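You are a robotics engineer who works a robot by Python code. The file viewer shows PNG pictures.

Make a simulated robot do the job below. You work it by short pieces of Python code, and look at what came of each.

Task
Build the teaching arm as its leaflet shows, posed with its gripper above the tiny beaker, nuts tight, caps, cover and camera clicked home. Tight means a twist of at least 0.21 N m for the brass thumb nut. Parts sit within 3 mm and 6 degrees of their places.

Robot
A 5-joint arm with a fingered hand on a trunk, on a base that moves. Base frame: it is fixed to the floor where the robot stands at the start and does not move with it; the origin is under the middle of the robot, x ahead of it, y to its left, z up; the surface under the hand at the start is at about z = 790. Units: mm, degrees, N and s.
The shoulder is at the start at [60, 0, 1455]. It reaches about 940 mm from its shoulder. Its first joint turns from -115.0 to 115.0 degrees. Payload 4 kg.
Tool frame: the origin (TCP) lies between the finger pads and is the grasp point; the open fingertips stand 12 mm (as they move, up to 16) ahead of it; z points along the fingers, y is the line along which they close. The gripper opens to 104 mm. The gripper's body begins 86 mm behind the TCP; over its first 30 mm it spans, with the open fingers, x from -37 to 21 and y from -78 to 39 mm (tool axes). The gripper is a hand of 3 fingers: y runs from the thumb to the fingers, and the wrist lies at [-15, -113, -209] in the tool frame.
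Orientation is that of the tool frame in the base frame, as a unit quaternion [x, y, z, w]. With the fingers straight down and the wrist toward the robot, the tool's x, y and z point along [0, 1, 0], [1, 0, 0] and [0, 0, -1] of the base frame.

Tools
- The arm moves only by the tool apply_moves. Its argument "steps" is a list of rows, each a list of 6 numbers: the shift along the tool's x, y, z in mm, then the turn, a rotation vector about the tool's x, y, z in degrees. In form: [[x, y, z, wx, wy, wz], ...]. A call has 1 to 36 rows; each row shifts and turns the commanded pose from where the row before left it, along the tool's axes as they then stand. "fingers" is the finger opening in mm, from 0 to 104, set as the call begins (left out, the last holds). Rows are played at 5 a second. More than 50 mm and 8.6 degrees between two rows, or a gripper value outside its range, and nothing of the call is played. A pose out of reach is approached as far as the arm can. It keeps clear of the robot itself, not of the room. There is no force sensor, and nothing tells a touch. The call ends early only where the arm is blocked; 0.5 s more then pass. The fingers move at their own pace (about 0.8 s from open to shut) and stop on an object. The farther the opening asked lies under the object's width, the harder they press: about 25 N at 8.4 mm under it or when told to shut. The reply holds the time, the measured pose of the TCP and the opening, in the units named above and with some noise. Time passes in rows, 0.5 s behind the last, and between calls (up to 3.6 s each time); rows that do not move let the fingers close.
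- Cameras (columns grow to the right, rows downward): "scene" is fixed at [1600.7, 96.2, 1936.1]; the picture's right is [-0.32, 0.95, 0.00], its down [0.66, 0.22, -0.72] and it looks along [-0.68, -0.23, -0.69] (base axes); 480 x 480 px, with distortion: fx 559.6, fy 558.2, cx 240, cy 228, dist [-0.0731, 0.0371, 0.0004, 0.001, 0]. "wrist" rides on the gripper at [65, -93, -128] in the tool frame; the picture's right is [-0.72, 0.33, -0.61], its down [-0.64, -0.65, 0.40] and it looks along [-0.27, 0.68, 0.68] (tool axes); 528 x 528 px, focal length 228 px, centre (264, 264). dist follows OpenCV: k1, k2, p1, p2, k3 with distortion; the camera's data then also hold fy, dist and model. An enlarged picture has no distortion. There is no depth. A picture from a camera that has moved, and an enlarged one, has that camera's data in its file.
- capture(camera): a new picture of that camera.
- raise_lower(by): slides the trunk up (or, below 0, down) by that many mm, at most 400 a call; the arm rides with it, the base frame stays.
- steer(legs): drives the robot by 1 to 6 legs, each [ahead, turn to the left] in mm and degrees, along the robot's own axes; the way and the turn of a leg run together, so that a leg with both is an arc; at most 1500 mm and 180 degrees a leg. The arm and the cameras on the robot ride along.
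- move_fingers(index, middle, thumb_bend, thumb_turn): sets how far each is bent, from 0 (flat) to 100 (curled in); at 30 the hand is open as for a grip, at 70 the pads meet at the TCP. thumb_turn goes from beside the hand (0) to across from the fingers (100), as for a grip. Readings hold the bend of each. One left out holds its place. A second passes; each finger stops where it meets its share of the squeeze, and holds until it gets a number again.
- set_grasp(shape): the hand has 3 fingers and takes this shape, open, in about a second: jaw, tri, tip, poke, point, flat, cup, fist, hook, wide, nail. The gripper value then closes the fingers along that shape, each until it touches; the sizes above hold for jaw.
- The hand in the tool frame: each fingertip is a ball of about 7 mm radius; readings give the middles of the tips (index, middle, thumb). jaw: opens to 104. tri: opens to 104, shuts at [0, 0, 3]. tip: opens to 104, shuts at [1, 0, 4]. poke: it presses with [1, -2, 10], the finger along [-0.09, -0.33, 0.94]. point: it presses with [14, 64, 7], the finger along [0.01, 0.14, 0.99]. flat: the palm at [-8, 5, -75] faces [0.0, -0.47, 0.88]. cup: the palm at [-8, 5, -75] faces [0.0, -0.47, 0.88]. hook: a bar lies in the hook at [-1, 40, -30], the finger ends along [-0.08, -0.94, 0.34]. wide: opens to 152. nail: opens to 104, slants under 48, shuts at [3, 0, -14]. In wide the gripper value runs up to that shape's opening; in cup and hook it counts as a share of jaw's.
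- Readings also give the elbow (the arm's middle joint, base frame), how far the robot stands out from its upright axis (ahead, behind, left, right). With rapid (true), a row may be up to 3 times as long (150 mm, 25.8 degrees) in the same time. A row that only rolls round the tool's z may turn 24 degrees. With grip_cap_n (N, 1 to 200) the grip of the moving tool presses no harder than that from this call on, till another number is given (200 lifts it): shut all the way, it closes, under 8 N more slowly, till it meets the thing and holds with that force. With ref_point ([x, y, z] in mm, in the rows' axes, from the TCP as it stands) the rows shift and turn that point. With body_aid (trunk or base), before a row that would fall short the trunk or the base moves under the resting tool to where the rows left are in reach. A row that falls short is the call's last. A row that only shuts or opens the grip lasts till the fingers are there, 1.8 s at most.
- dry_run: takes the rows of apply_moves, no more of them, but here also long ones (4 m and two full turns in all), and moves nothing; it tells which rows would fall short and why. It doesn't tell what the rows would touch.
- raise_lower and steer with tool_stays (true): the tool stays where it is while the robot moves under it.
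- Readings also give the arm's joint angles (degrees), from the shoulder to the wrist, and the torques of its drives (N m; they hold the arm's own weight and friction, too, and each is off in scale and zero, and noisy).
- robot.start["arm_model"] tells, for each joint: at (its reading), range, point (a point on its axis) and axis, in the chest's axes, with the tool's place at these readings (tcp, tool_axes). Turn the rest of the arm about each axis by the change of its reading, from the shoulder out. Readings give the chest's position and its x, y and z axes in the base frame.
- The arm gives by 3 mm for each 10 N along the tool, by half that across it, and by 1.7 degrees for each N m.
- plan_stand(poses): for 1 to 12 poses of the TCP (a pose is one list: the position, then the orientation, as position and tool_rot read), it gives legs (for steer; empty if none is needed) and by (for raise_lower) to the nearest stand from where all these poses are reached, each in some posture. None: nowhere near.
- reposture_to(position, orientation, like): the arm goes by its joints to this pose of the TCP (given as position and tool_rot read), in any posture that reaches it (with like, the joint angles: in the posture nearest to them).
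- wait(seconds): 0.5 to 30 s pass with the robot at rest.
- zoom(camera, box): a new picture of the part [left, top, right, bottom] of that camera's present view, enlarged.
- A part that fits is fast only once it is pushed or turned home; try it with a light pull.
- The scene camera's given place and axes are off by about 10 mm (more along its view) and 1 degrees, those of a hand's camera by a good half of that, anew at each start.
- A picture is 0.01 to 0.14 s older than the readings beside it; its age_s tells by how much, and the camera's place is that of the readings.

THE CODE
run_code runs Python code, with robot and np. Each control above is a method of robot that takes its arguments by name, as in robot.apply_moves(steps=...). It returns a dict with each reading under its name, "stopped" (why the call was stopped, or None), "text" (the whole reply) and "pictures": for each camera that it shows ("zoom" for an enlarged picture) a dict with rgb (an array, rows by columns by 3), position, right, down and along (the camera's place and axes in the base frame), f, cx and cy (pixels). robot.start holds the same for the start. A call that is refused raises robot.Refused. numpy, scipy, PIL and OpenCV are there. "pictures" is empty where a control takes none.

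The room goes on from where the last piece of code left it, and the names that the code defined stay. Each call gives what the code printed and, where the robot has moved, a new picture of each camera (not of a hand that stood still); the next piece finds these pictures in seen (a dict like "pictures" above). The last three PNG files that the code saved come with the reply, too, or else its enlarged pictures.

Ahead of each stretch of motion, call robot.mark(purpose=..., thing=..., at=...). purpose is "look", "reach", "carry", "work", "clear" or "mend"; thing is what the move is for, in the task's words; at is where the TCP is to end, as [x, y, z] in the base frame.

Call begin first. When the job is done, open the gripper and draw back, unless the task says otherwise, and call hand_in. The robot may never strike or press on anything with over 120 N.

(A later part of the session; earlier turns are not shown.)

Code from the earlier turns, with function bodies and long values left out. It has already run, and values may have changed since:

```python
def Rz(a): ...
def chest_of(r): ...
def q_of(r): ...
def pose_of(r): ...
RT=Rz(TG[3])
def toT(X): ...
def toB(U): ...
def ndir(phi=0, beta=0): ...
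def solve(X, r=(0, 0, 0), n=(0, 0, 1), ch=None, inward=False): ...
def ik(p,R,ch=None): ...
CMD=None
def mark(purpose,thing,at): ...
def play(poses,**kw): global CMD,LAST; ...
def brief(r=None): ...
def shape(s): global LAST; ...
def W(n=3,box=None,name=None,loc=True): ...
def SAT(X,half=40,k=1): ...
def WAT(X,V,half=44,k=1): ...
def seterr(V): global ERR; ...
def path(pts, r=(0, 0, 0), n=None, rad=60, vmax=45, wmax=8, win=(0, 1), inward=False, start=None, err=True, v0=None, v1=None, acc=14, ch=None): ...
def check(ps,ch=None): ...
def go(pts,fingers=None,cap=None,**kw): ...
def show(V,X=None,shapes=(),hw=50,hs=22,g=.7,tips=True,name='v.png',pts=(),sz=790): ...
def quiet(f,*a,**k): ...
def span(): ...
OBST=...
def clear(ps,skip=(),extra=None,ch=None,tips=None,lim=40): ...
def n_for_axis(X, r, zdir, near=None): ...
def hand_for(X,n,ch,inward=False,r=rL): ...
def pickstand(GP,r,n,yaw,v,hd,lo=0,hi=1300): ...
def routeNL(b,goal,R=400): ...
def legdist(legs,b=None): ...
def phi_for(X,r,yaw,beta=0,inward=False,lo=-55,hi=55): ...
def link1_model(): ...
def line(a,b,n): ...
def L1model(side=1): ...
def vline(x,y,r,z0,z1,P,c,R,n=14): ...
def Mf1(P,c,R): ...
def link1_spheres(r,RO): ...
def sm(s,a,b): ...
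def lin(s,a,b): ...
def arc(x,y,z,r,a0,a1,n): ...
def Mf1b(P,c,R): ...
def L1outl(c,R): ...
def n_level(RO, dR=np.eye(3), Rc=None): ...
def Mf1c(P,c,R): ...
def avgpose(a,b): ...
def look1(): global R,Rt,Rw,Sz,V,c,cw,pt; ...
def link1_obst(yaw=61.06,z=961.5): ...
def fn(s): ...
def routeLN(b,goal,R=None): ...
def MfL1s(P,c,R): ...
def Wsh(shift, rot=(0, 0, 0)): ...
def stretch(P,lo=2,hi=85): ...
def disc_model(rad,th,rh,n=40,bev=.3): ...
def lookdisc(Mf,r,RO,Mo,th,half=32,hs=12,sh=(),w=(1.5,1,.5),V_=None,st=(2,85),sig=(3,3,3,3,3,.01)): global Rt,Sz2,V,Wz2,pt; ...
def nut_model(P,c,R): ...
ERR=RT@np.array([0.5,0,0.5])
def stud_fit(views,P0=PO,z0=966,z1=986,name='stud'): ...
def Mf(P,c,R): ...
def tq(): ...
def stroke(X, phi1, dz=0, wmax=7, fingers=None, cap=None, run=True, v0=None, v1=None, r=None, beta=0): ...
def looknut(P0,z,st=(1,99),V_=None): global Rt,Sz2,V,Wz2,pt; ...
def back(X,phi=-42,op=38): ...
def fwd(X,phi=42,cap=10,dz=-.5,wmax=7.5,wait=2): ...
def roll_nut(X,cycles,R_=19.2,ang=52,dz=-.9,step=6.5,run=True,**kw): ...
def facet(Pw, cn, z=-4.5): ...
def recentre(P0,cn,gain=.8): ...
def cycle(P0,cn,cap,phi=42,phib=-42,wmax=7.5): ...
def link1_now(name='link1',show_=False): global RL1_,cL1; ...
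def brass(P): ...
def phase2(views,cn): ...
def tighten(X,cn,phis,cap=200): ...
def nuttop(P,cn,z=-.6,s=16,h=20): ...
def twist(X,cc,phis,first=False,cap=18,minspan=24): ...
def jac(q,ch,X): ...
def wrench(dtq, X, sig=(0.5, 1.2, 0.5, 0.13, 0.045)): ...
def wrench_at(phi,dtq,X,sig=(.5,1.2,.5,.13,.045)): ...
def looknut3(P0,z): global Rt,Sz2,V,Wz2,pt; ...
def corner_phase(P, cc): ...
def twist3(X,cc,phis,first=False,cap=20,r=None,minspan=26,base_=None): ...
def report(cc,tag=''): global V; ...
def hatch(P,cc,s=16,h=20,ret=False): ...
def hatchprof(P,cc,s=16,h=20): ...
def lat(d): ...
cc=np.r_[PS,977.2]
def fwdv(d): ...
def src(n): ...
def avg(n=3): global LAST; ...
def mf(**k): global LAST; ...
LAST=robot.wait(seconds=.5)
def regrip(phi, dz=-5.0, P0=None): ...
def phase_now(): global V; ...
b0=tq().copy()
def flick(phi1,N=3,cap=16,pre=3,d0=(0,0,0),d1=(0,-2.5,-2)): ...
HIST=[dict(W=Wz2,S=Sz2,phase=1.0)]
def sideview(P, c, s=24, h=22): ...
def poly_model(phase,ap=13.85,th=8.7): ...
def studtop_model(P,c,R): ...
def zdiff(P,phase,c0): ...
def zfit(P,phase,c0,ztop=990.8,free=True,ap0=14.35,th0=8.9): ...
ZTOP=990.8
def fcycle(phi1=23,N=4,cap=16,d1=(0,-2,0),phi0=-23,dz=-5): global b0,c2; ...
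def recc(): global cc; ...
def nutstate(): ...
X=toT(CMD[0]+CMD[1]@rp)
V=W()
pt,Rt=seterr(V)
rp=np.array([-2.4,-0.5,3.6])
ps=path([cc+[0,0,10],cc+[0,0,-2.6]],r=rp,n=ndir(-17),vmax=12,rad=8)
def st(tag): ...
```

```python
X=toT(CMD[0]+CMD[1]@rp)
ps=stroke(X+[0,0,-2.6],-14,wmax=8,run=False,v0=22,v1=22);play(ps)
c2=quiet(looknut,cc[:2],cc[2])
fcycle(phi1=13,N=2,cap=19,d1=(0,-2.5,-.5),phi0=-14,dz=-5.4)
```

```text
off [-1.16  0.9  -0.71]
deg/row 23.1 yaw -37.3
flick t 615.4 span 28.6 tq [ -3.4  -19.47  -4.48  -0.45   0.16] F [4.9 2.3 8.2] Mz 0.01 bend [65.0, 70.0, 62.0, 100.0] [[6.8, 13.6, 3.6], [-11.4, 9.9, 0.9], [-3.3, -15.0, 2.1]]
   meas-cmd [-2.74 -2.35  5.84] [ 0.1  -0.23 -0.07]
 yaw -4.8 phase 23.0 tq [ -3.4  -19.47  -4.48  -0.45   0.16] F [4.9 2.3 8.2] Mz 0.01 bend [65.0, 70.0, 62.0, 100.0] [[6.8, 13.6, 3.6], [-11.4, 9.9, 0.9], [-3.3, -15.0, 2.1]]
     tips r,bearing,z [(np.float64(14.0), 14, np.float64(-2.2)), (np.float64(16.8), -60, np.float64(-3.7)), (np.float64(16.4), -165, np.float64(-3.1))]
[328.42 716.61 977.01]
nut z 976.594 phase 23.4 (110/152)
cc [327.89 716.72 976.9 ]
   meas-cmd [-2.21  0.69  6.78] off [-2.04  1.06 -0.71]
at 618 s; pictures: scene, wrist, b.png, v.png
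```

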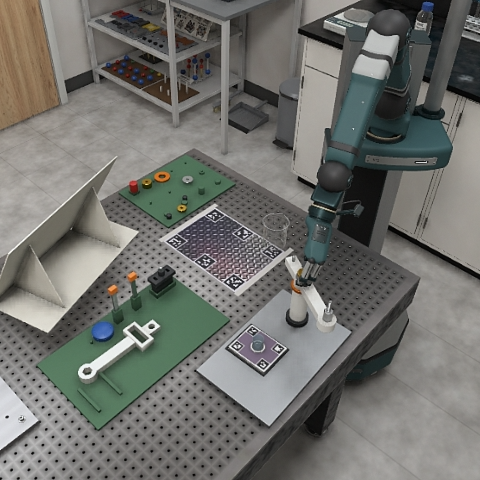

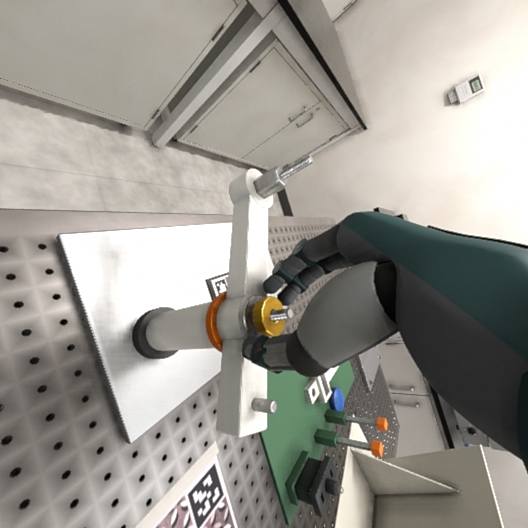

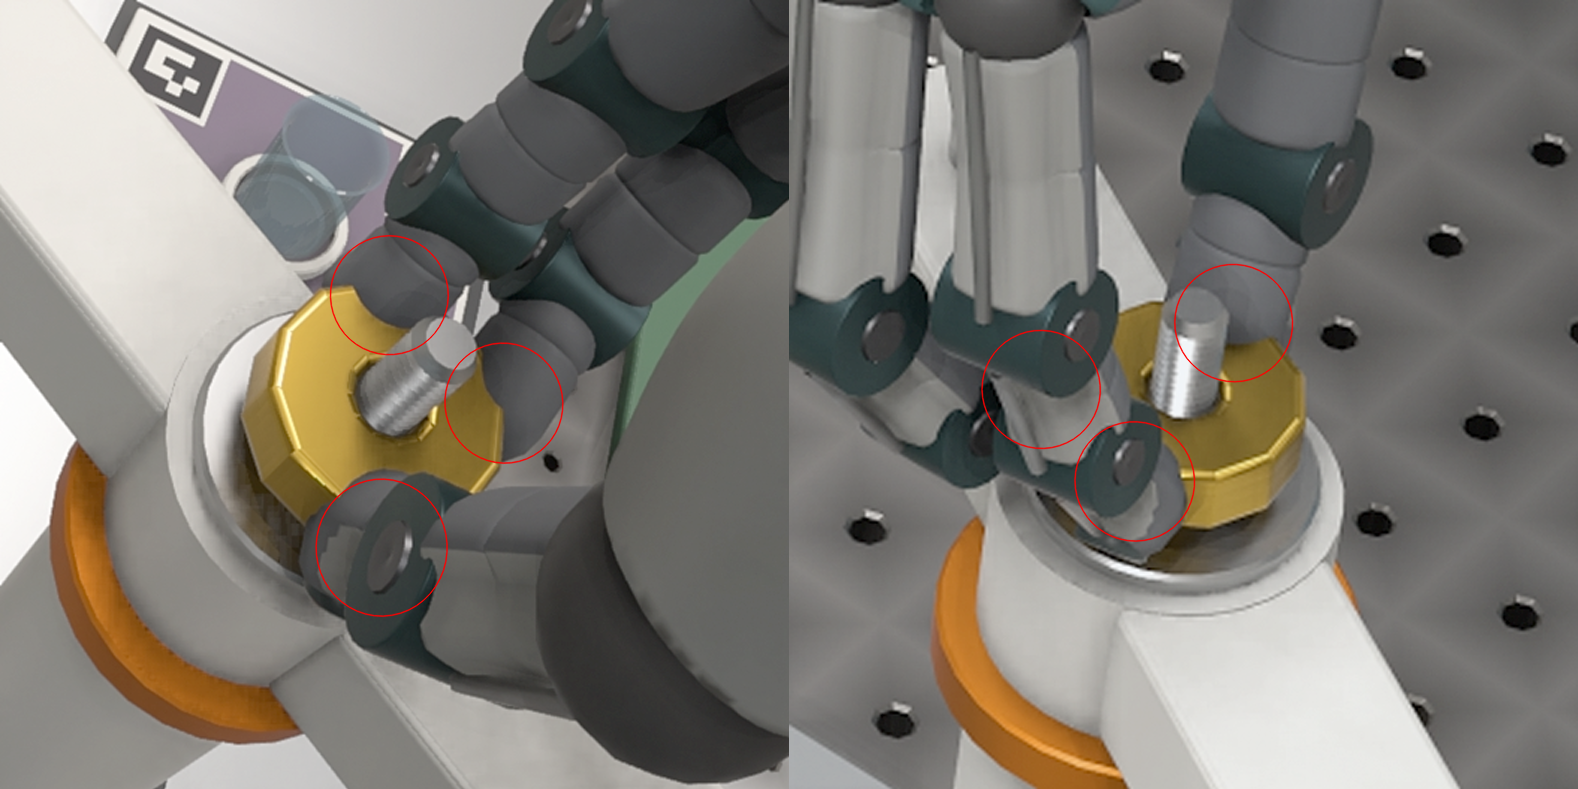

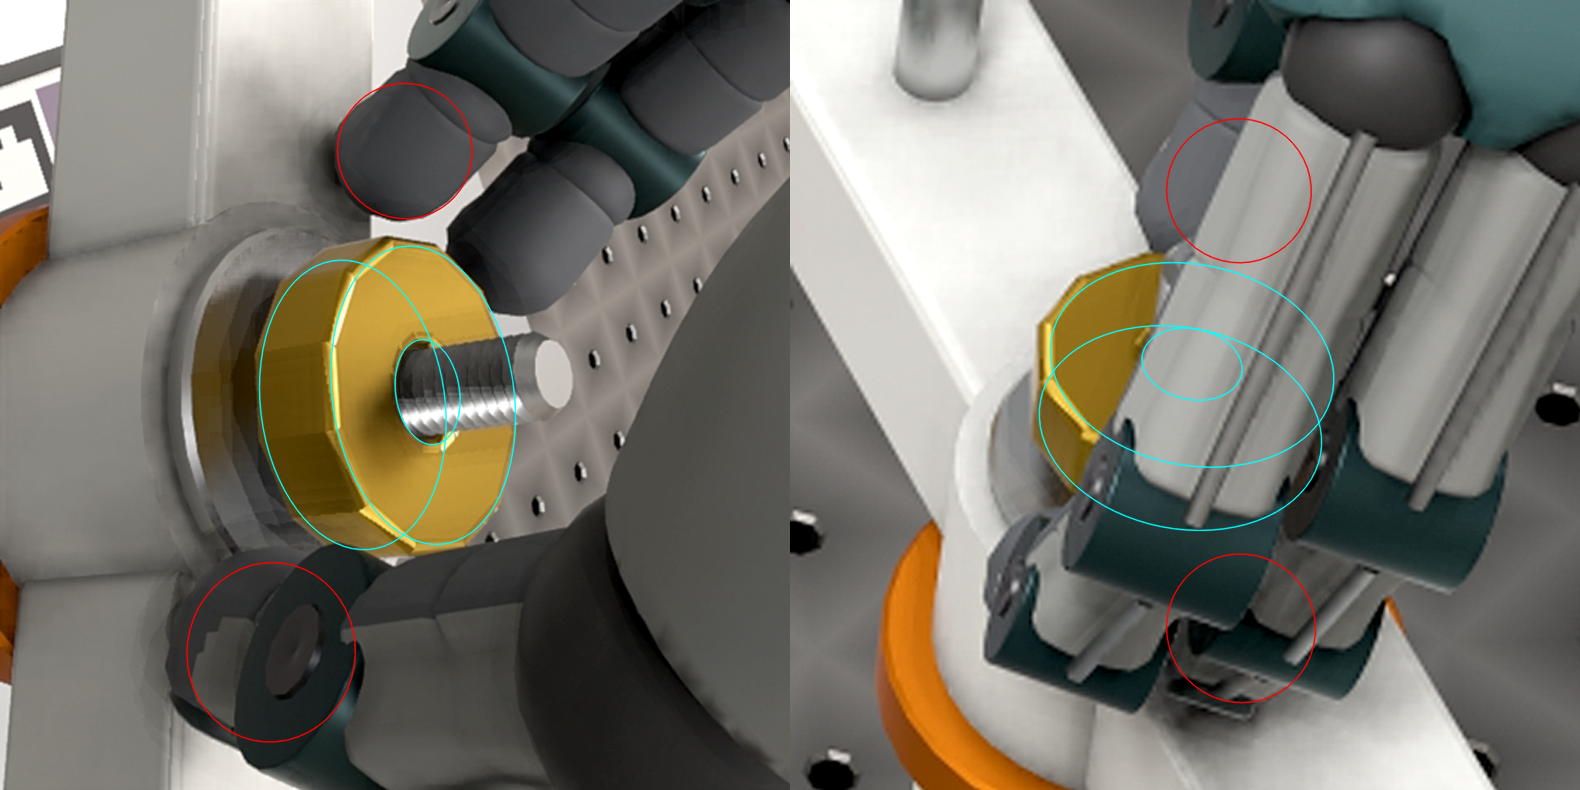

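```python
cc[:2]=[328.7,716.65]
X=toT(CMD[0]+CMD[1]@rp)
mark('work','brass thumb nut',toB(cc+[-60,0,20]))
go([X+[0,0,38]],r=rp,err=False,n=ndir(-10))
shape('point');brief()
V=W();pt,Rt=seterr(V)
tips=np.array(LAST['fingertips']);rI=tips[0]
for phi,beta in [(-8,-15),(-8,-22),(-8,-30),(0,-22)]:
    p,R=solve(toB(cc+Rz(120)@[12.3,0,0]+[0,0,5])-ERR,rI,ndir(phi,beta));print(phi,beta,ik(p,R),'finger dir',RT.T@R@[.01,.14,.99],'tips',[toT(p+ERR+R@t) for t in tips]);clear([(p,R)],lim=25)
show(V,toT(pt+Rt@[5,30,-20]),hw=110,hs=40)
```

```text
t 621 T [ 328.76  721.3  1013.  ] gap 0.0 q [ 26.9  26.4 107.1   8.2 -16.3] yawT 27.5 tips [[13.1, 63.9, -1.3], [-8.6, -7.4, -56.2], [18.9, 33.1, -27.8]] bend [28.0, 99.0, 100.0, 66.0]
   meas-cmd (T) [-2.27  0.04  6.06] rot [ 0.14 -0.08  0.09] tq [ -0.65 -22.82  -5.5   -0.53   0.  ]
locate n 86 rms 0.35 shift(T) [-1.39 -1.25 -1.  ] rot [-0.02 -0.01 -0.13]
true T [ 326.86  719.18 1012.17] ERR(T) [-4.17 -2.08  5.24] rot err(T) [ 0.12 -0.14  0.09]
-8 -15 [ 28.66  25.4  130.21 -28.15  -9.75] finger dir [ 0.41  0.02 -0.91] tips [array([322.55, 727.3 , 981.9 ]), array([ 249.19,  684.65, 1018.88]), array([285.23, 723.23, 998.5 ])]
clear {'post': (13, 0, 10), 'stud': (-1, 0, 10), 'w1': (9, 0, 10), 'L1_-30': (22, 0, 10), 'L1_-15': (14, 0, 10), 'L1_0': (12, 0, 10), 'L1_15': (12, 0, 10), 'L1_30': (16, 0, 10), 'L1hub': (12, 0, 10)}
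-8 -22 [ 28.64  28.75 133.06 -41.29  -8.61] finger dir [ 0.51  0.05 -0.86] tips [array([322.55, 727.3 , 981.9 ]), array([ 245.09,  684.1 , 1008.4 ]), array([283.55, 723.03, 993.94])]
clear {'post': (13, 0, 10), 'stud': (-1, 0, 10), 'w1': (9, 0, 10), 'L1_-30': (22, 0, 10), 'L1_-15': (14, 0, 10), 'L1_0': (12, 0, 10), 'L1_15': (12, 0, 10), 'L1_30': (16, 0, 10), 'L1hub': (12, 0, 10)}
-8 -30 [ 28.61  34.13 134.71 -56.26  -7.5 ] finger dir [ 0.62  0.09 -0.78] tips [array([322.55, 727.3 , 981.9 ]), array([242.06, 683.79, 995.95]), array([282.28, 722.91, 988.53])]
clear {'post': (13, 0, 10), 'stud': (-1, 0, 10), 'w1': (9, 0, 10), 'L1_-30': (22, 0, 10), 'L1_-15': (14, 0, 10), 'L1_0': (12, 0, 10), 'L1_15': (12, 0, 10), 'L1_30': (16, 0, 10), 'L1hub': (12, 0, 10)}
0 -22 [ 28.43  28.98 133.22 -41.2    0.  ] finger dir [ 0.49  0.12 -0.87] tips [array([322.55, 727.3 , 981.9 ]), array([ 242.95,  686.71, 1006.09]), array([283.75, 724.32, 994.93])]
clear {'post': (13, 0, 10), 'stud': (-1, 0, 10), 'w1': (9, 0, 10), 'L1_-30': (22, 0, 10), 'L1_-15': (14, 0, 10), 'L1_0': (12, 0, 10), 'L1_15': (12, 0, 10), 'L1_30': (16, 0, 10), 'L1hub': (12, 0, 10)}
at 621 s; pictures: scene, wrist, v.png
```

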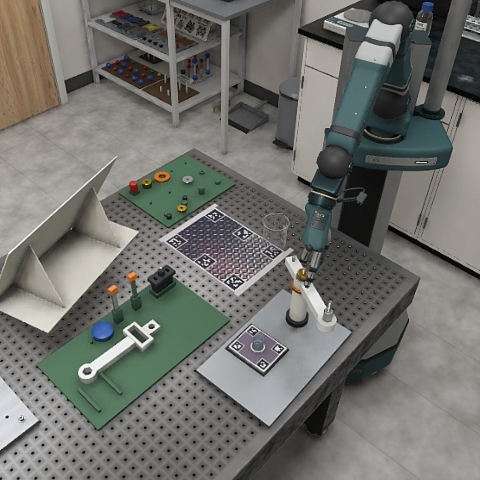

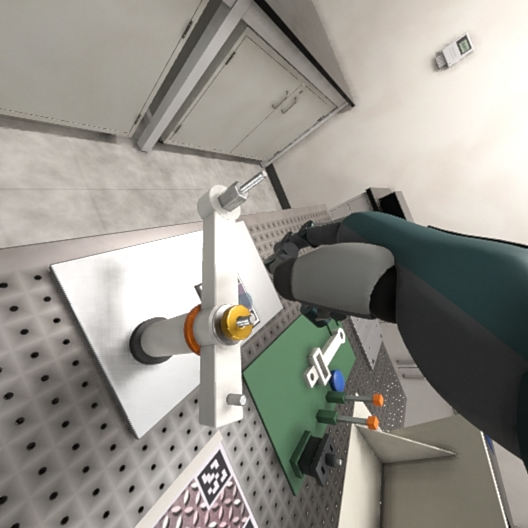

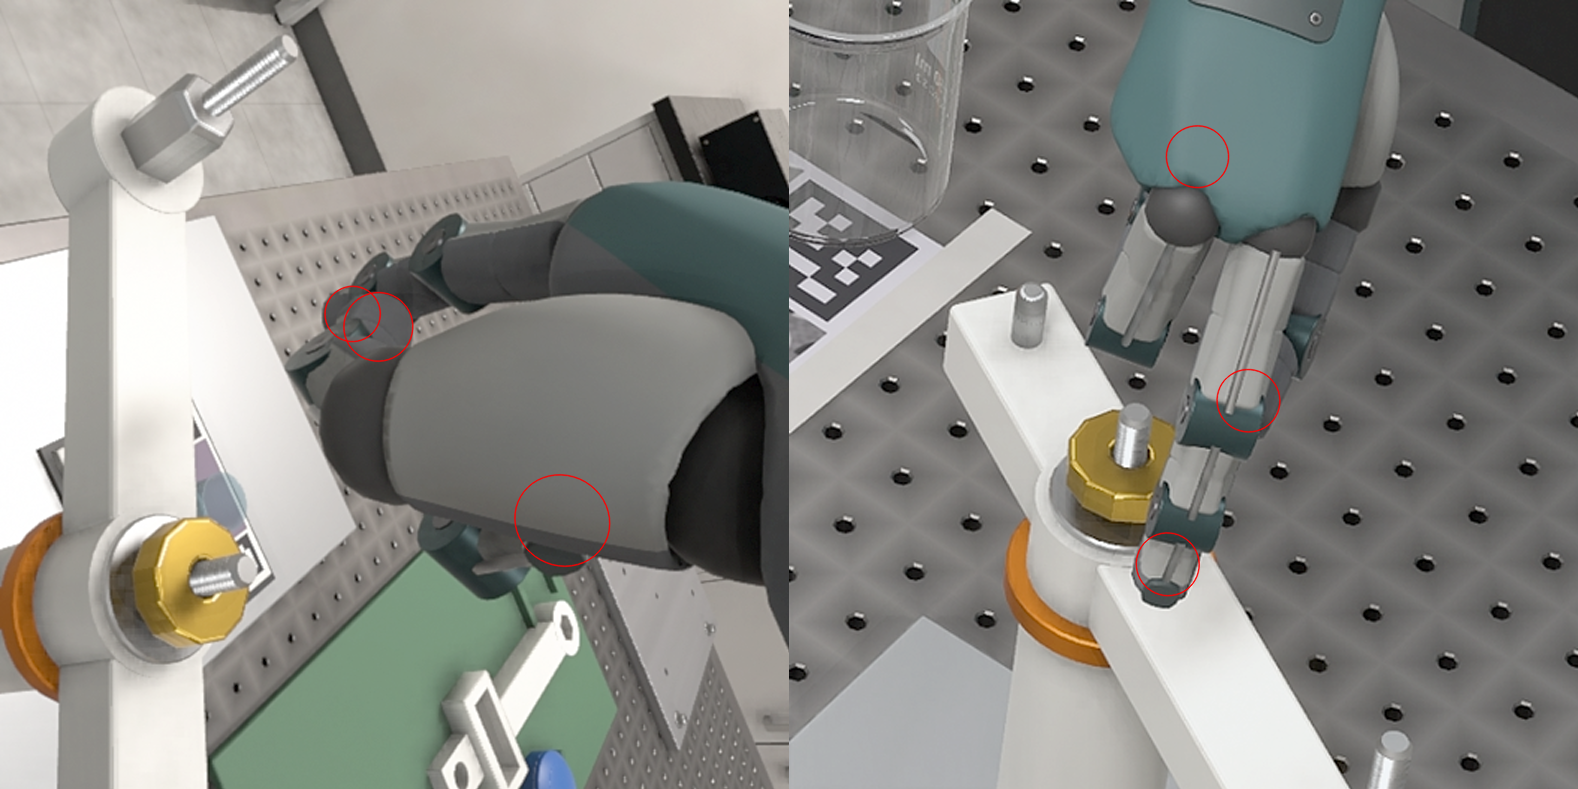

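```python
P0_=cc+Rz(118)@[12.2,0,0]
OBST['post']=(*cc[:2],802,960,11.5);OBST['stud']=(*cc[:2],802,991,4)
ps=path([P0_+[-2,3,34],P0_+[0,0,14]],r=rI,n=ndir(-6,-24),win=(0,.75),vmax=30,rad=15)
clear(ps,lim=25);check(ps)
mark('reach','brass thumb nut',ps[-1][0]+ERR)
play(ps)
V=W();pt,Rt=seterr(V);print('tip',toT(pt+Rt@np.array(LAST['fingertips'][0]))-cc);brief()
show(V,cc+[0,5,4],hw=44,hs=22)
```

```text
clear {'post': (22, 7, 10), 'stud': (-1, 7, 10), 'w1': (18, 7, 10), 'L1_-15': (23, 7, 10), 'L1_0': (22, 7, 10), 'L1_15': (22, 7, 10), 'L1_30': (24, 7, 10), 'L1hub': (22, 7, 10)}
rows 7 q range [ 26.99  23.76 106.51 -43.44 -16.33] [ 28.58  28.36 134.     7.96  -6.25] ok
locate n 55 rms 0.38 shift(T) [-2.8  -2.12 -1.42] rot [ 0.02  0.07 -0.01]
true T [272.15 696.19 964.51] ERR(T) [-3.65 -2.5   4.77] rot err(T) [ 0.33 -0.48 -0.  ]
tip [-6.21  9.25 12.08]
t 623 T [274.02 698.49 964.6 ] gap 0.0 q [ 28.6  27.5 134.5 -43.5  -6. ] yawT 18.1 tips [[12.6, 62.1, 0.2], [-9.6, -6.9, -56.9], [17.6, 31.8, -27.4]] bend [29.0, 100.0, 99.0, 87.0]
   meas-cmd (T) [-1.79 -0.2   4.86] rot [ 0.25 -0.25 -0.11] tq [ -0.17 -19.77  -3.93  -0.73   0.05]
at 623 s; pictures: scene, wrist, v.png
```

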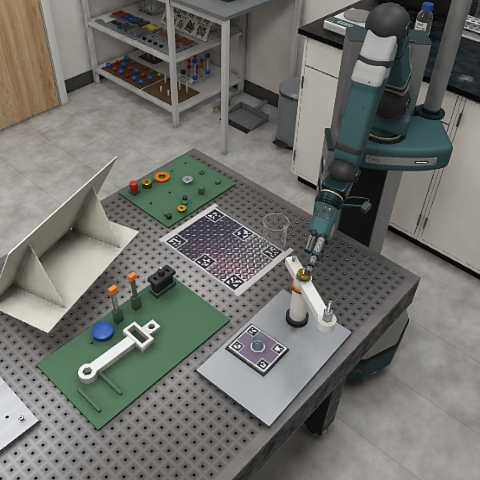

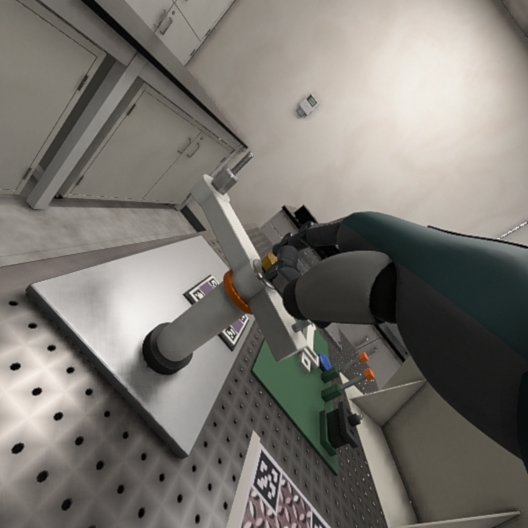

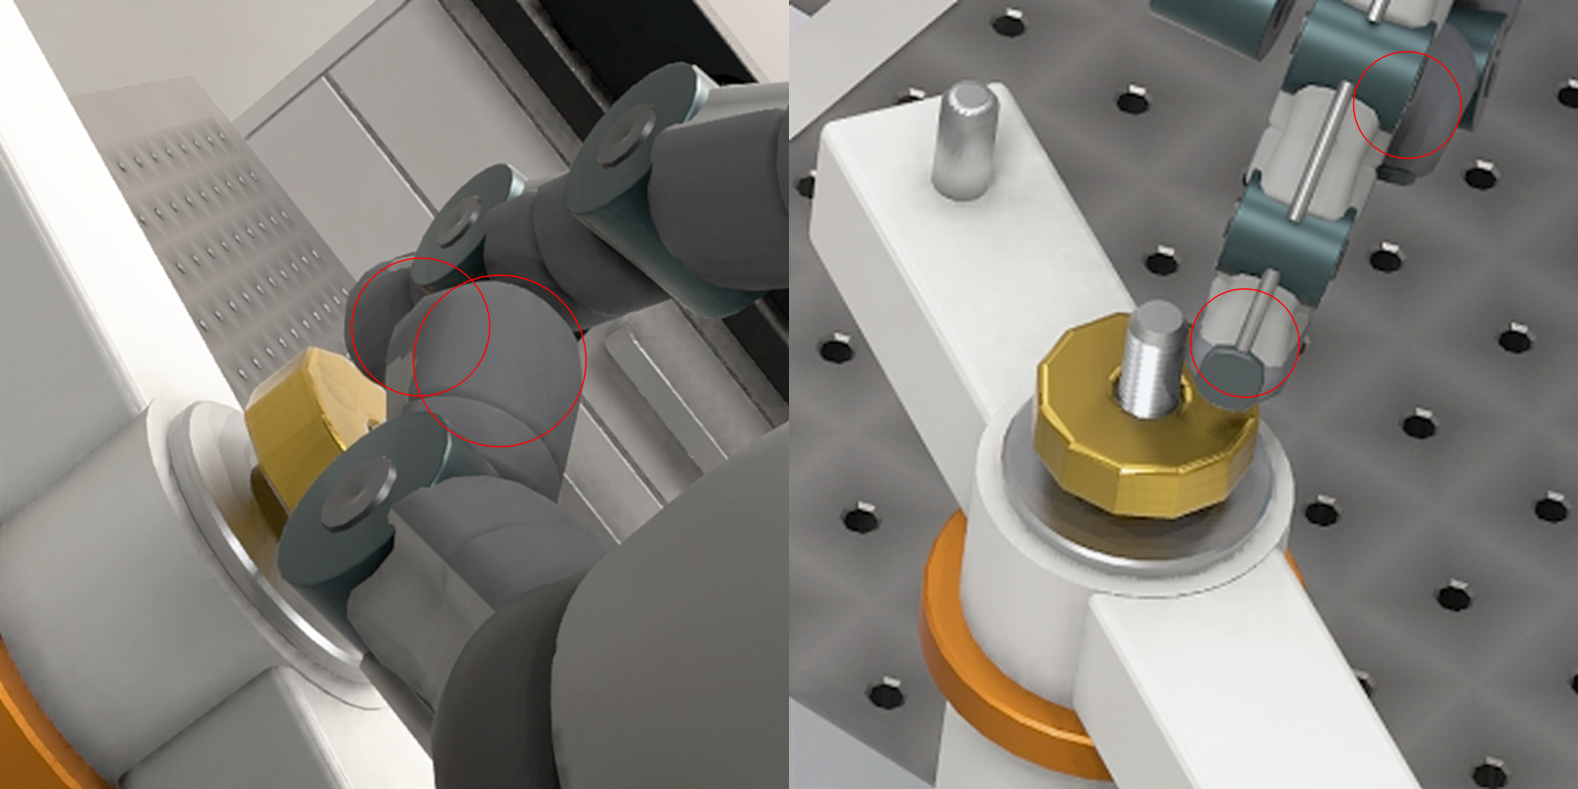

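```python
b0=avg(2)[0];print(b0)
def pforce(X,dtq=None,sig=(.4,1.0,.45,.12,.04)):
    dtq=tq()-b0 if dtq is None else dtq
    J=(jac(q_of(LAST),chest_of(LAST),toB(X))@np.kron(np.eye(2),RT))[:,:3];Wt=np.diag(1/np.array(sig));A=Wt@J;C=np.linalg.inv(A.T@A)
    return C@A.T@Wt@dtq,np.sqrt(np.diag(C))
OFFM=toT(pt)-toT(pose_of(LAST)[0])
def pst(tag=''):
    p,R=pose_of(LAST);t=toT(p+R@np.array(LAST['fingertips'][0]))+OFFM-cc;F,s=pforce(cc+[t[0],t[1],0])
    print(tag,'tip r %.1f b %.0f z %.1f'%(np.hypot(*t[:2]),np.degrees(np.arctan2(t[1],t[0])),t[2]),'F',F.round(1),'+-',s.round(1),'Mz %.3f'%((t[0]*F[1]-t[1]*F[0])/1000),LAST['fingertips'][0],LAST['bend'],'tq',tq());return F,t
def nudge(d,n=1,**k):
    d=RT@np.array(d,float);return play([CMD]+[(CMD[0]+d*(i+1)/n,CMD[1]) for i in range(n)],**k)
mark('work','brass thumb nut',CMD[0]+ERR+RT@[12,4,-18])
nudge([0,1.5,-5],2,grip_cap_n=200);pst('touch')
for k in range(3):
    nudge([1.2,.3,-3.5],1);F,t=pst(k)
    if F[2]<-20 or np.hypot(*t[:2])>14.3: break
V=quiet(W);show(V,cc+[0,5,4],hw=44,hs=22)
```

```text
[ -0.3  -19.91  -3.78  -0.78   0.02]
touch tip r 12.8 b 111 z 7.6 F [-2.7 -0.7  1.3] +- [1.8 0.8 1.1] Mz 0.035 [13.6, 62.9, 0.3] [29.0, 100.0, 99.0, 87.0] tq [ -0.4  -18.93  -2.88  -0.76   0.06]
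0 tip r 12.6 b 110 z 5.1 F [-1.   0.4 -1.2] +- [1.7 0.8 1.1] Mz 0.010 [13.0, 64.0, 0.3] [28.0, 100.0, 99.0, 87.0] tq [ -0.73 -17.74  -2.77  -0.41  -0.01]
1 tip r 14.1 b 102 z 5.4 F [ 0.9  0.3 -3.8] +- [1.7 0.8 1.1] Mz -0.013 [14.4, 64.7, -1.2] [28.0, 100.0, 99.0, 87.0] tq [ -0.31 -16.16  -2.59  -0.04  -0.08]
2 tip r 13.2 b 110 z 5.7 F [ 3.1  1.7 -7.9] +- [1.7 0.8 1.1] Mz -0.046 [12.8, 63.5, -0.8] [28.0, 100.0, 99.0, 87.0] tq [ -0.78 -13.69  -2.13   0.65  -0.15]
at 626 s; pictures: scene, wrist, v.png
```

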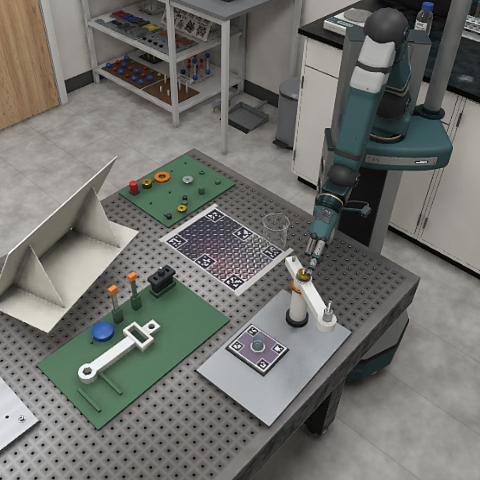

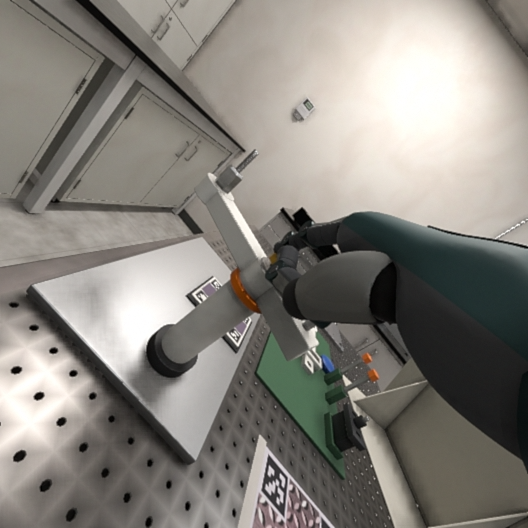

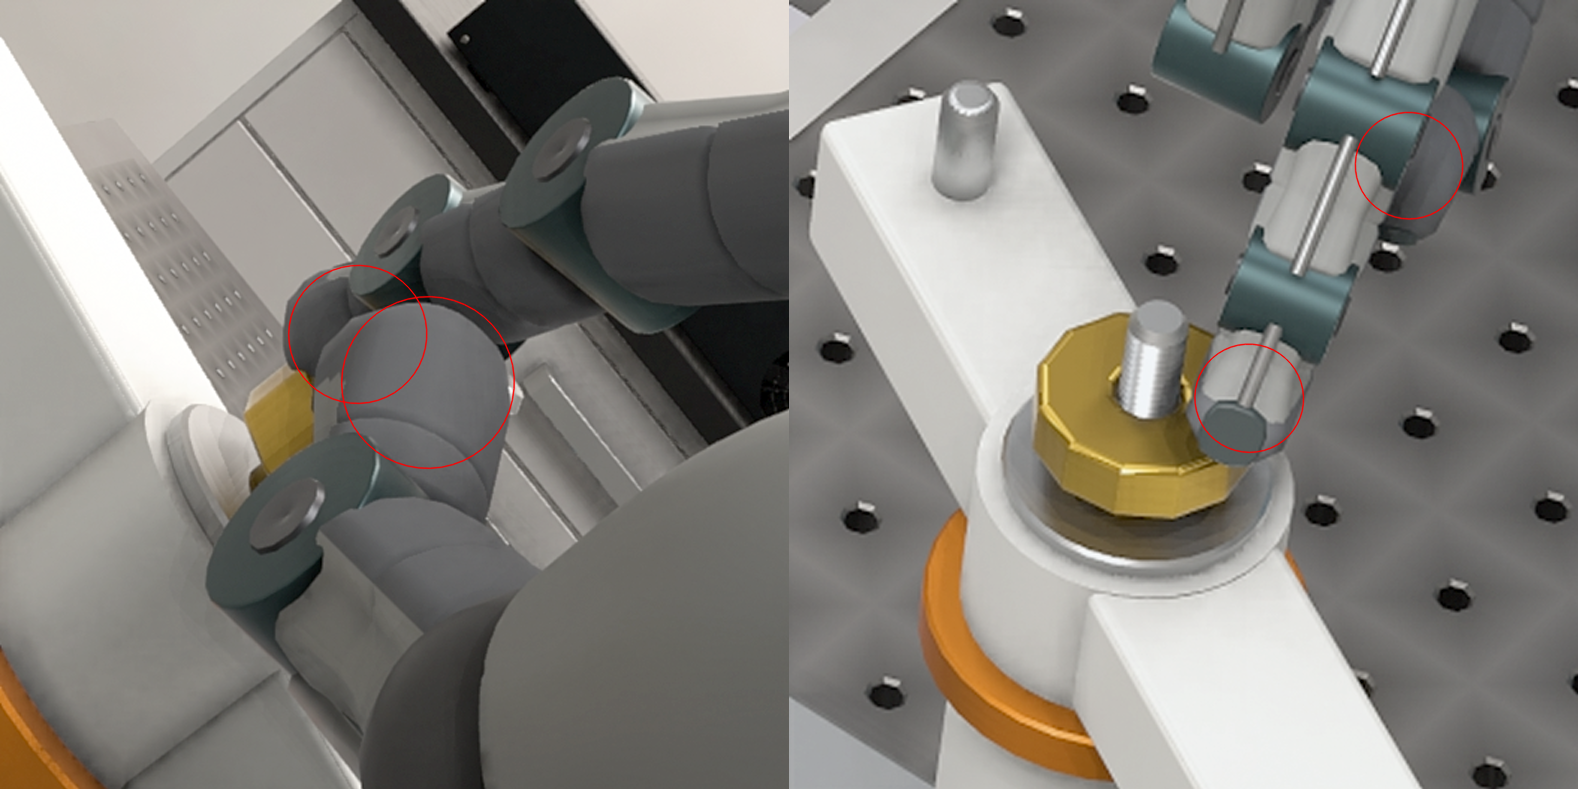

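```python
for k in range(5):
    nudge([2.2,-.3,-3.6],1);F,t=pst(k)
    if F[2]<-25 or np.hypot(*t[:2])>14.6 or t[2]<1.5: break
V=quiet(W);show(V,cc+[0,5,4],hw=44,hs=22)
```

```text
0 tip r 13.8 b 97 z 4.2 F [  3.2   1.8 -10.8] +- [1.7 0.8 1. ] Mz -0.047 [13.8, 64.6, -0.8] [27.0, 100.0, 99.0, 87.0] tq [ -0.84 -10.51  -0.99   1.36  -0.19]
1 tip r 19.7 b 94 z -8.8 F [ 2.5 -2.9 -4.6] +- [1.6 0.8 1. ] Mz -0.045 [17.5, 61.7, 0.5] [27.0, 100.0, 99.0, 87.0] tq [  1.71 -19.69  -2.96   0.26  -0.02]
at 627 s; pictures: scene, wrist, v.png
```

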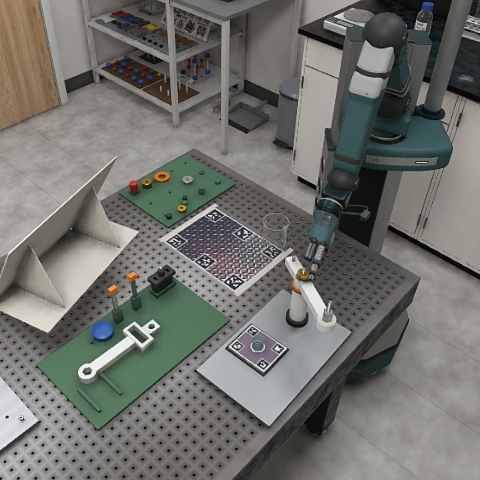

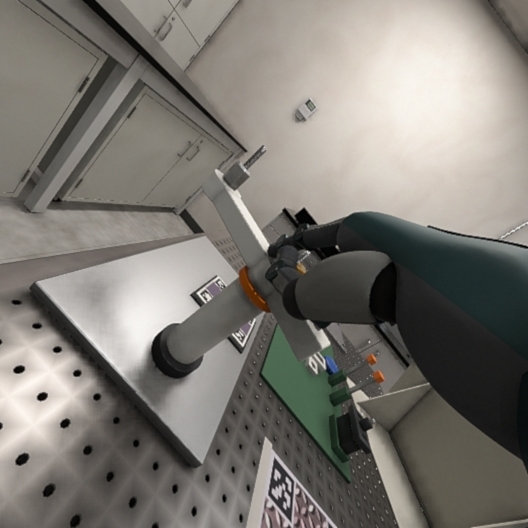

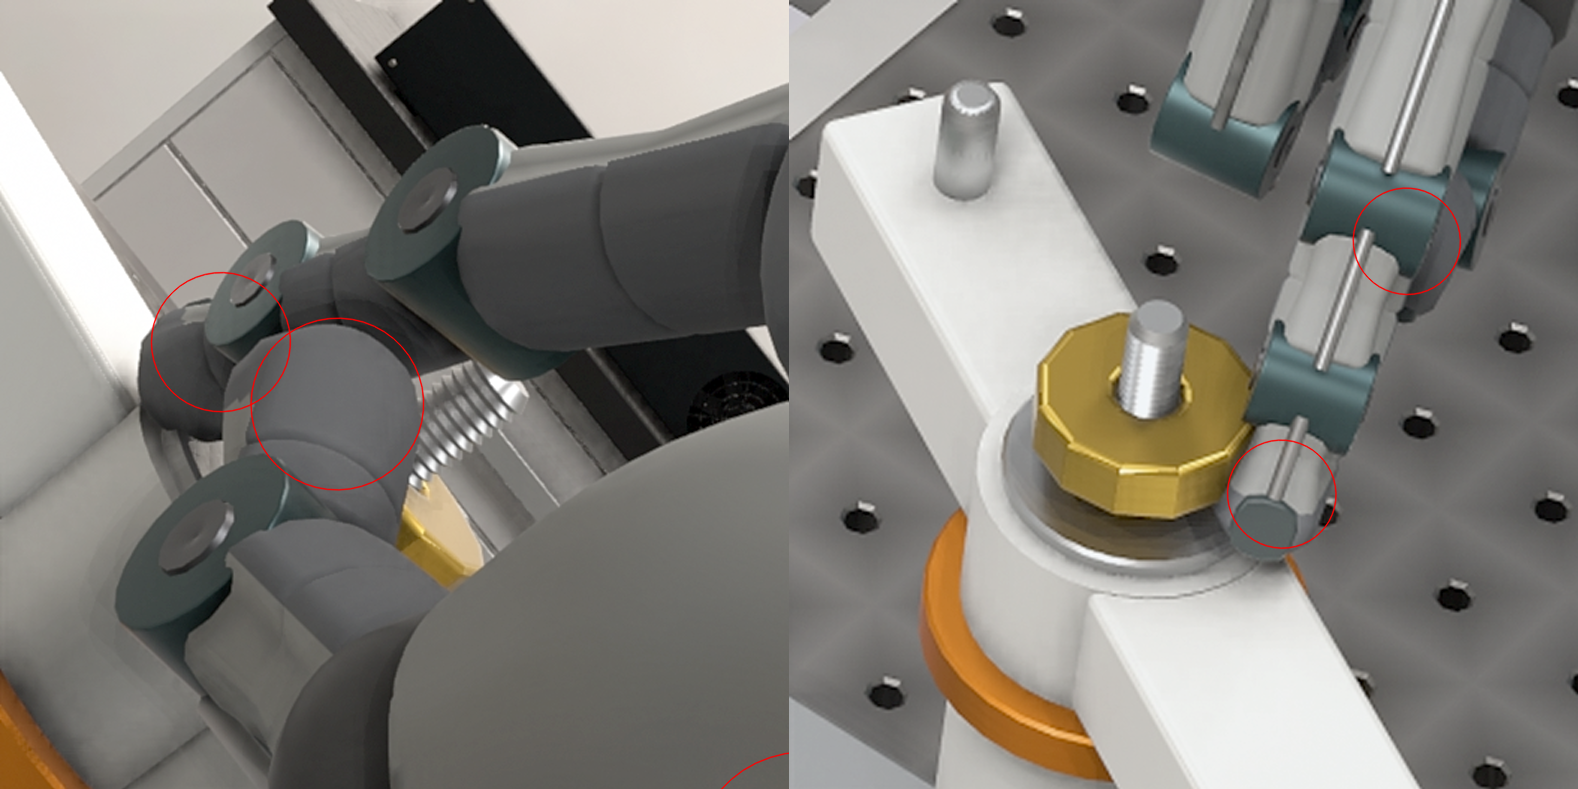

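```python
rI=np.array([13.2,63.5,-.3])
X=toT(CMD[0]+ERR+CMD[1]@rI);print(X-cc)
pts=[cc+[X[0]-cc[0],X[1]-cc[1]+2,6],cc+[-3,15,13],cc+Rz(140)@[15,0,0]+[0,0,13],cc+Rz(175)@[12.3,0,0]+[0,0,10]]
ps=path(pts,r=rI,n=ndir(-6,-15),win=(.3,1),vmax=14,rad=6)
clear(ps,lim=30,skip=('stud','post','w1'));check(ps)
mark('mend','brass thumb nut',ps[-1][0]+ERR)
play(ps)
V=W();pt,Rt=seterr(V);OFFM=toT(pt)-toT(pose_of(LAST)[0]);print('tip',toT(pt+Rt@np.array(LAST['fingertips'][0]))-cc);brief()
a,b=show(V,cc+[0,0,4],hw=50,hs=22)
print(corner_phase(SAT(toB(cc),14,3),cc))
```

```text
[  2.83  12.16 -10.25]
clear {'tube': (26, 0, 10), 'ring': (18, 0, 10), 'L1_-45': (28, 0, 12), 'L1_-30': (20, 0, 10), 'L1_-15': (6, 0, 10), 'L1_0': (-5, 0, 10), 'L1_15': (-5, 0, 10), 'L1_30': (-3, 0, 10), 'L1_45': (10, 0, 10), 'L1_60': (25, 0, 10), 'L1hub': (-5, 0, 10)}
rows 5 q range [ 28.46  23.22 131.84 -45.97  -7.3 ] [ 29.51  32.83 132.5  -27.76  -6.21] ok
locate n 77 rms 0.38 shift(T) [-1.87 -2.68 -2.04] rot [0.11 0.17 0.03]
true T [261.43 686.1  973.22] ERR(T) [-4.11 -2.6   6.49] rot err(T) [ 0.17 -0.37  0.24]
tip [-14.98   2.07  11.75]
t 629 T [263.47 687.61 973.2 ] gap 95.9 q [ 29.3  22.2 132.6 -27.2  -7.3] yawT 18.1 tips [[14.7, 61.8, -0.5], [-9.6, -6.9, -56.9], [17.6, 31.8, -27.4]] bend [29.0, 100.0, 99.0, 87.0]
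   meas-cmd (T) [-2.08 -1.1   6.46] rot [ 0.02 -0.1   0.16] tq [ -0.19 -18.75  -3.68  -0.71   0.  ]
25.5
at 629 s; pictures: scene, wrist, v.png
```

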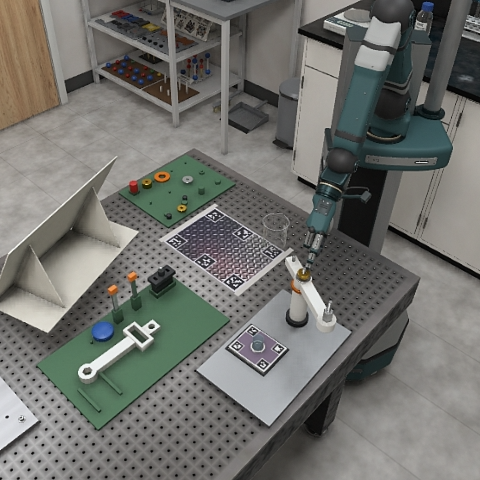

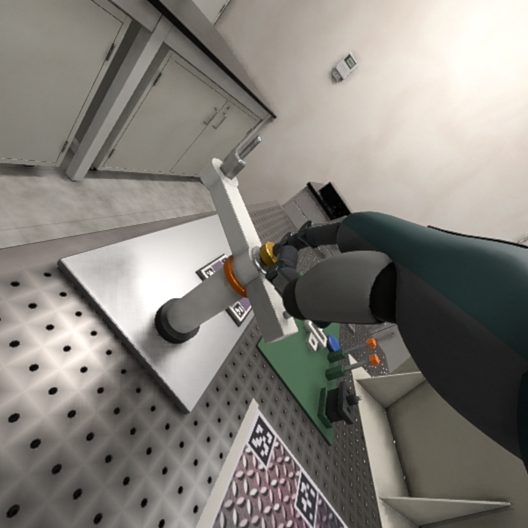

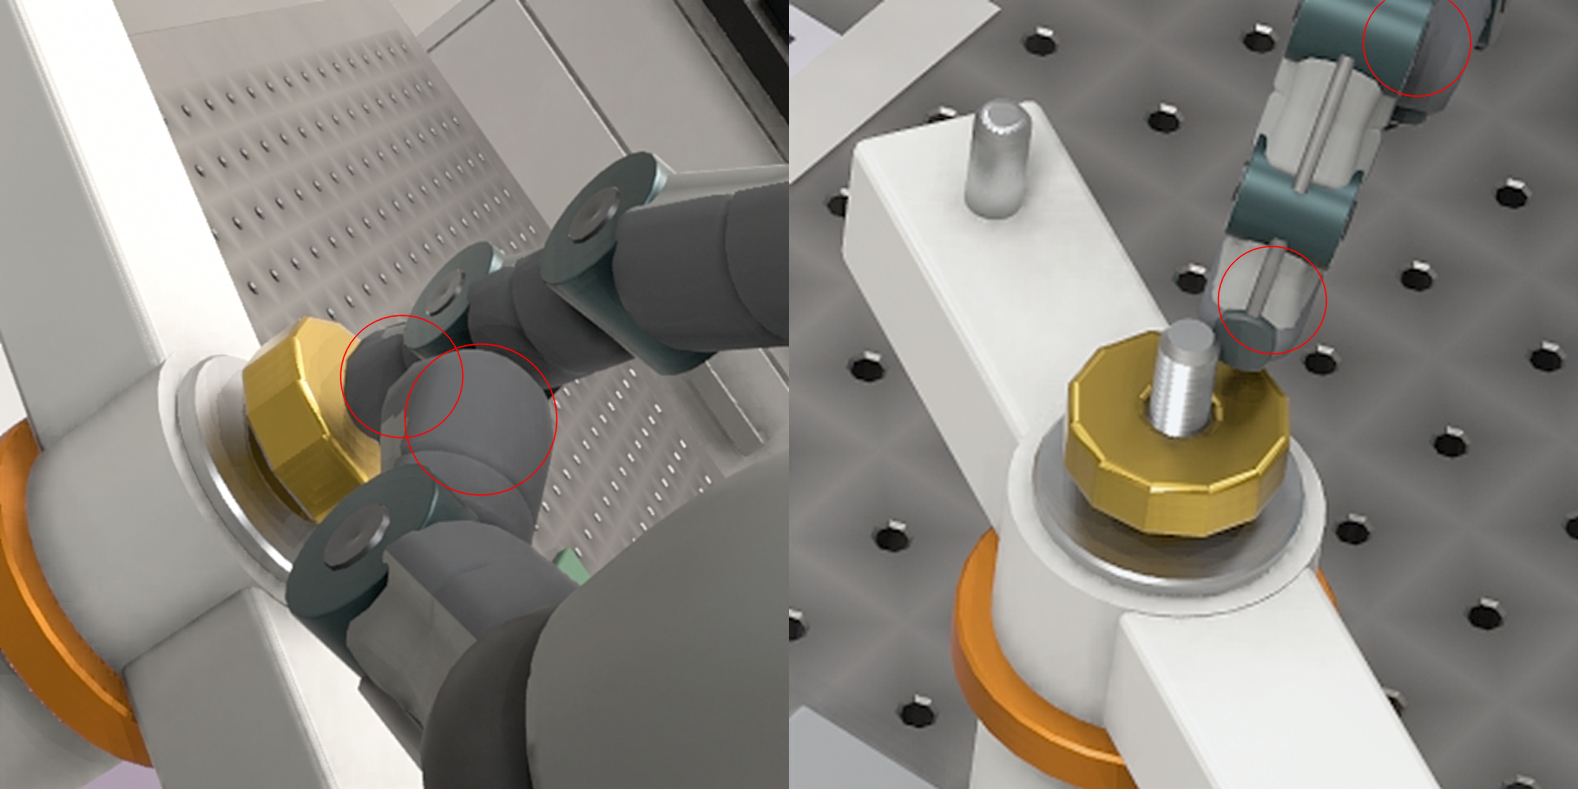

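```python
shape('poke');brief()
LAST=robot.wait(seconds=.5);brief()
V=W();pt,Rt=seterr(V);rI=np.array(LAST['fingertips'][0])
for phi,beta in [(-5,-15),(-5,-22),(-5,-28)]:
    p,R=solve(toB(cc+Rz(120)@[11.5,0,0]+[0,0,5])-ERR,rI,ndir(phi,beta));print(phi,beta,ik(p,R),'finger dir',RT.T@R@[-.09,-.33,.94],'tips',[toT(p+ERR+R@t)-cc for t in LAST['fingertips']]);clear([(p,R)],lim=25)
show(V,toT(pt+Rt@[0,0,-15]),hw=110,hs=34)
```

```text
t 630 T [263.42 687.47 973.  ] gap 0.2 q [ 29.3  22.2 132.6 -27.2  -7.3] yawT 18.1 tips [[2.6, 4.3, 4.6], [-9.0, -3.1, -41.5], [11.3, 0.7, -39.0]] bend [69.0, 90.0, 100.0, 94.0]
   meas-cmd (T) [-2.13 -1.23  6.26] rot [ 0.02 -0.1   0.16] tq [ -0.54 -19.26  -4.37  -0.68   0.02]
t 631 T [263.51 687.51 973.1 ] gap 0.2 q [ 29.3  22.2 132.6 -27.2  -7.3] yawT 18.1 tips [[1.4, 1.6, 3.1], [-9.5, -3.8, -47.5], [6.3, -3.3, -40.9]] bend [71.0, 93.0, 100.0, 100.0]
   meas-cmd (T) [-2.04 -1.19  6.36] rot [ 0.02 -0.1   0.16] tq [ -0.37 -18.56  -3.95  -0.77   0.02]
locate n 77 rms 0.37 shift(T) [-1.83 -2.8  -1.94] rot [0.11 0.15 0.02]
true T [261.41 686.02 973.22] ERR(T) [-4.14 -2.69  6.48] rot err(T) [ 0.16 -0.32  0.25]
-5 -15 [ 26.82  28.82 118.67 -19.72  -6.11] finger dir [-0.02 -0.19 -0.98] tips [array([-5.75,  9.96,  5.  ]), array([-21.02,  -2.33,  53.21]), array([-23.72,  12.81,  45.66])]
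clear {'post': (13, 0, 10), 'stud': (-2, 0, 10), 'w1': (9, 0, 10), 'L1_-30': (21, 0, 10), 'L1_-15': (14, 0, 10), 'L1_0': (12, 0, 10), 'L1_15': (12, 0, 10), 'L1_30': (16, 0, 10), 'L1hub': (12, 0, 10)}
-5 -22 [ 26.87  29.8  122.66 -31.65  -5.4 ] finger dir [ 0.1  -0.15 -0.98] tips [array([-5.75,  9.96,  5.  ]), array([-26.53,  -4.09,  50.59]), array([-28.26,  11.36,  43.41])]
clear {'post': (13, 0, 10), 'stud': (-2, 0, 10), 'w1': (9, 0, 10), 'L1_-30': (21, 0, 10), 'L1_-15': (14, 0, 10), 'L1_0': (12, 0, 10), 'L1_15': (12, 0, 10), 'L1_30': (16, 0, 10), 'L1hub': (12, 0, 10)}
-5 -28 [ 26.9   31.52 125.33 -42.02  -4.86] finger dir [ 0.19 -0.12 -0.97] tips [array([-5.75,  9.96,  5.  ]), array([-30.99,  -5.49,  47.81]), array([-31.95,  10.21,  41.02])]
clear {'post': (13, 0, 10), 'stud': (-2, 0, 10), 'w1': (9, 0, 10), 'L1_-30': (21, 0, 10), 'L1_-15': (14, 0, 10), 'L1_0': (12, 0, 10), 'L1_15': (12, 0, 10), 'L1_30': (16, 0, 10), 'L1hub': (12, 0, 10)}
at 631 s; pictures: scene, wrist, v.png
```

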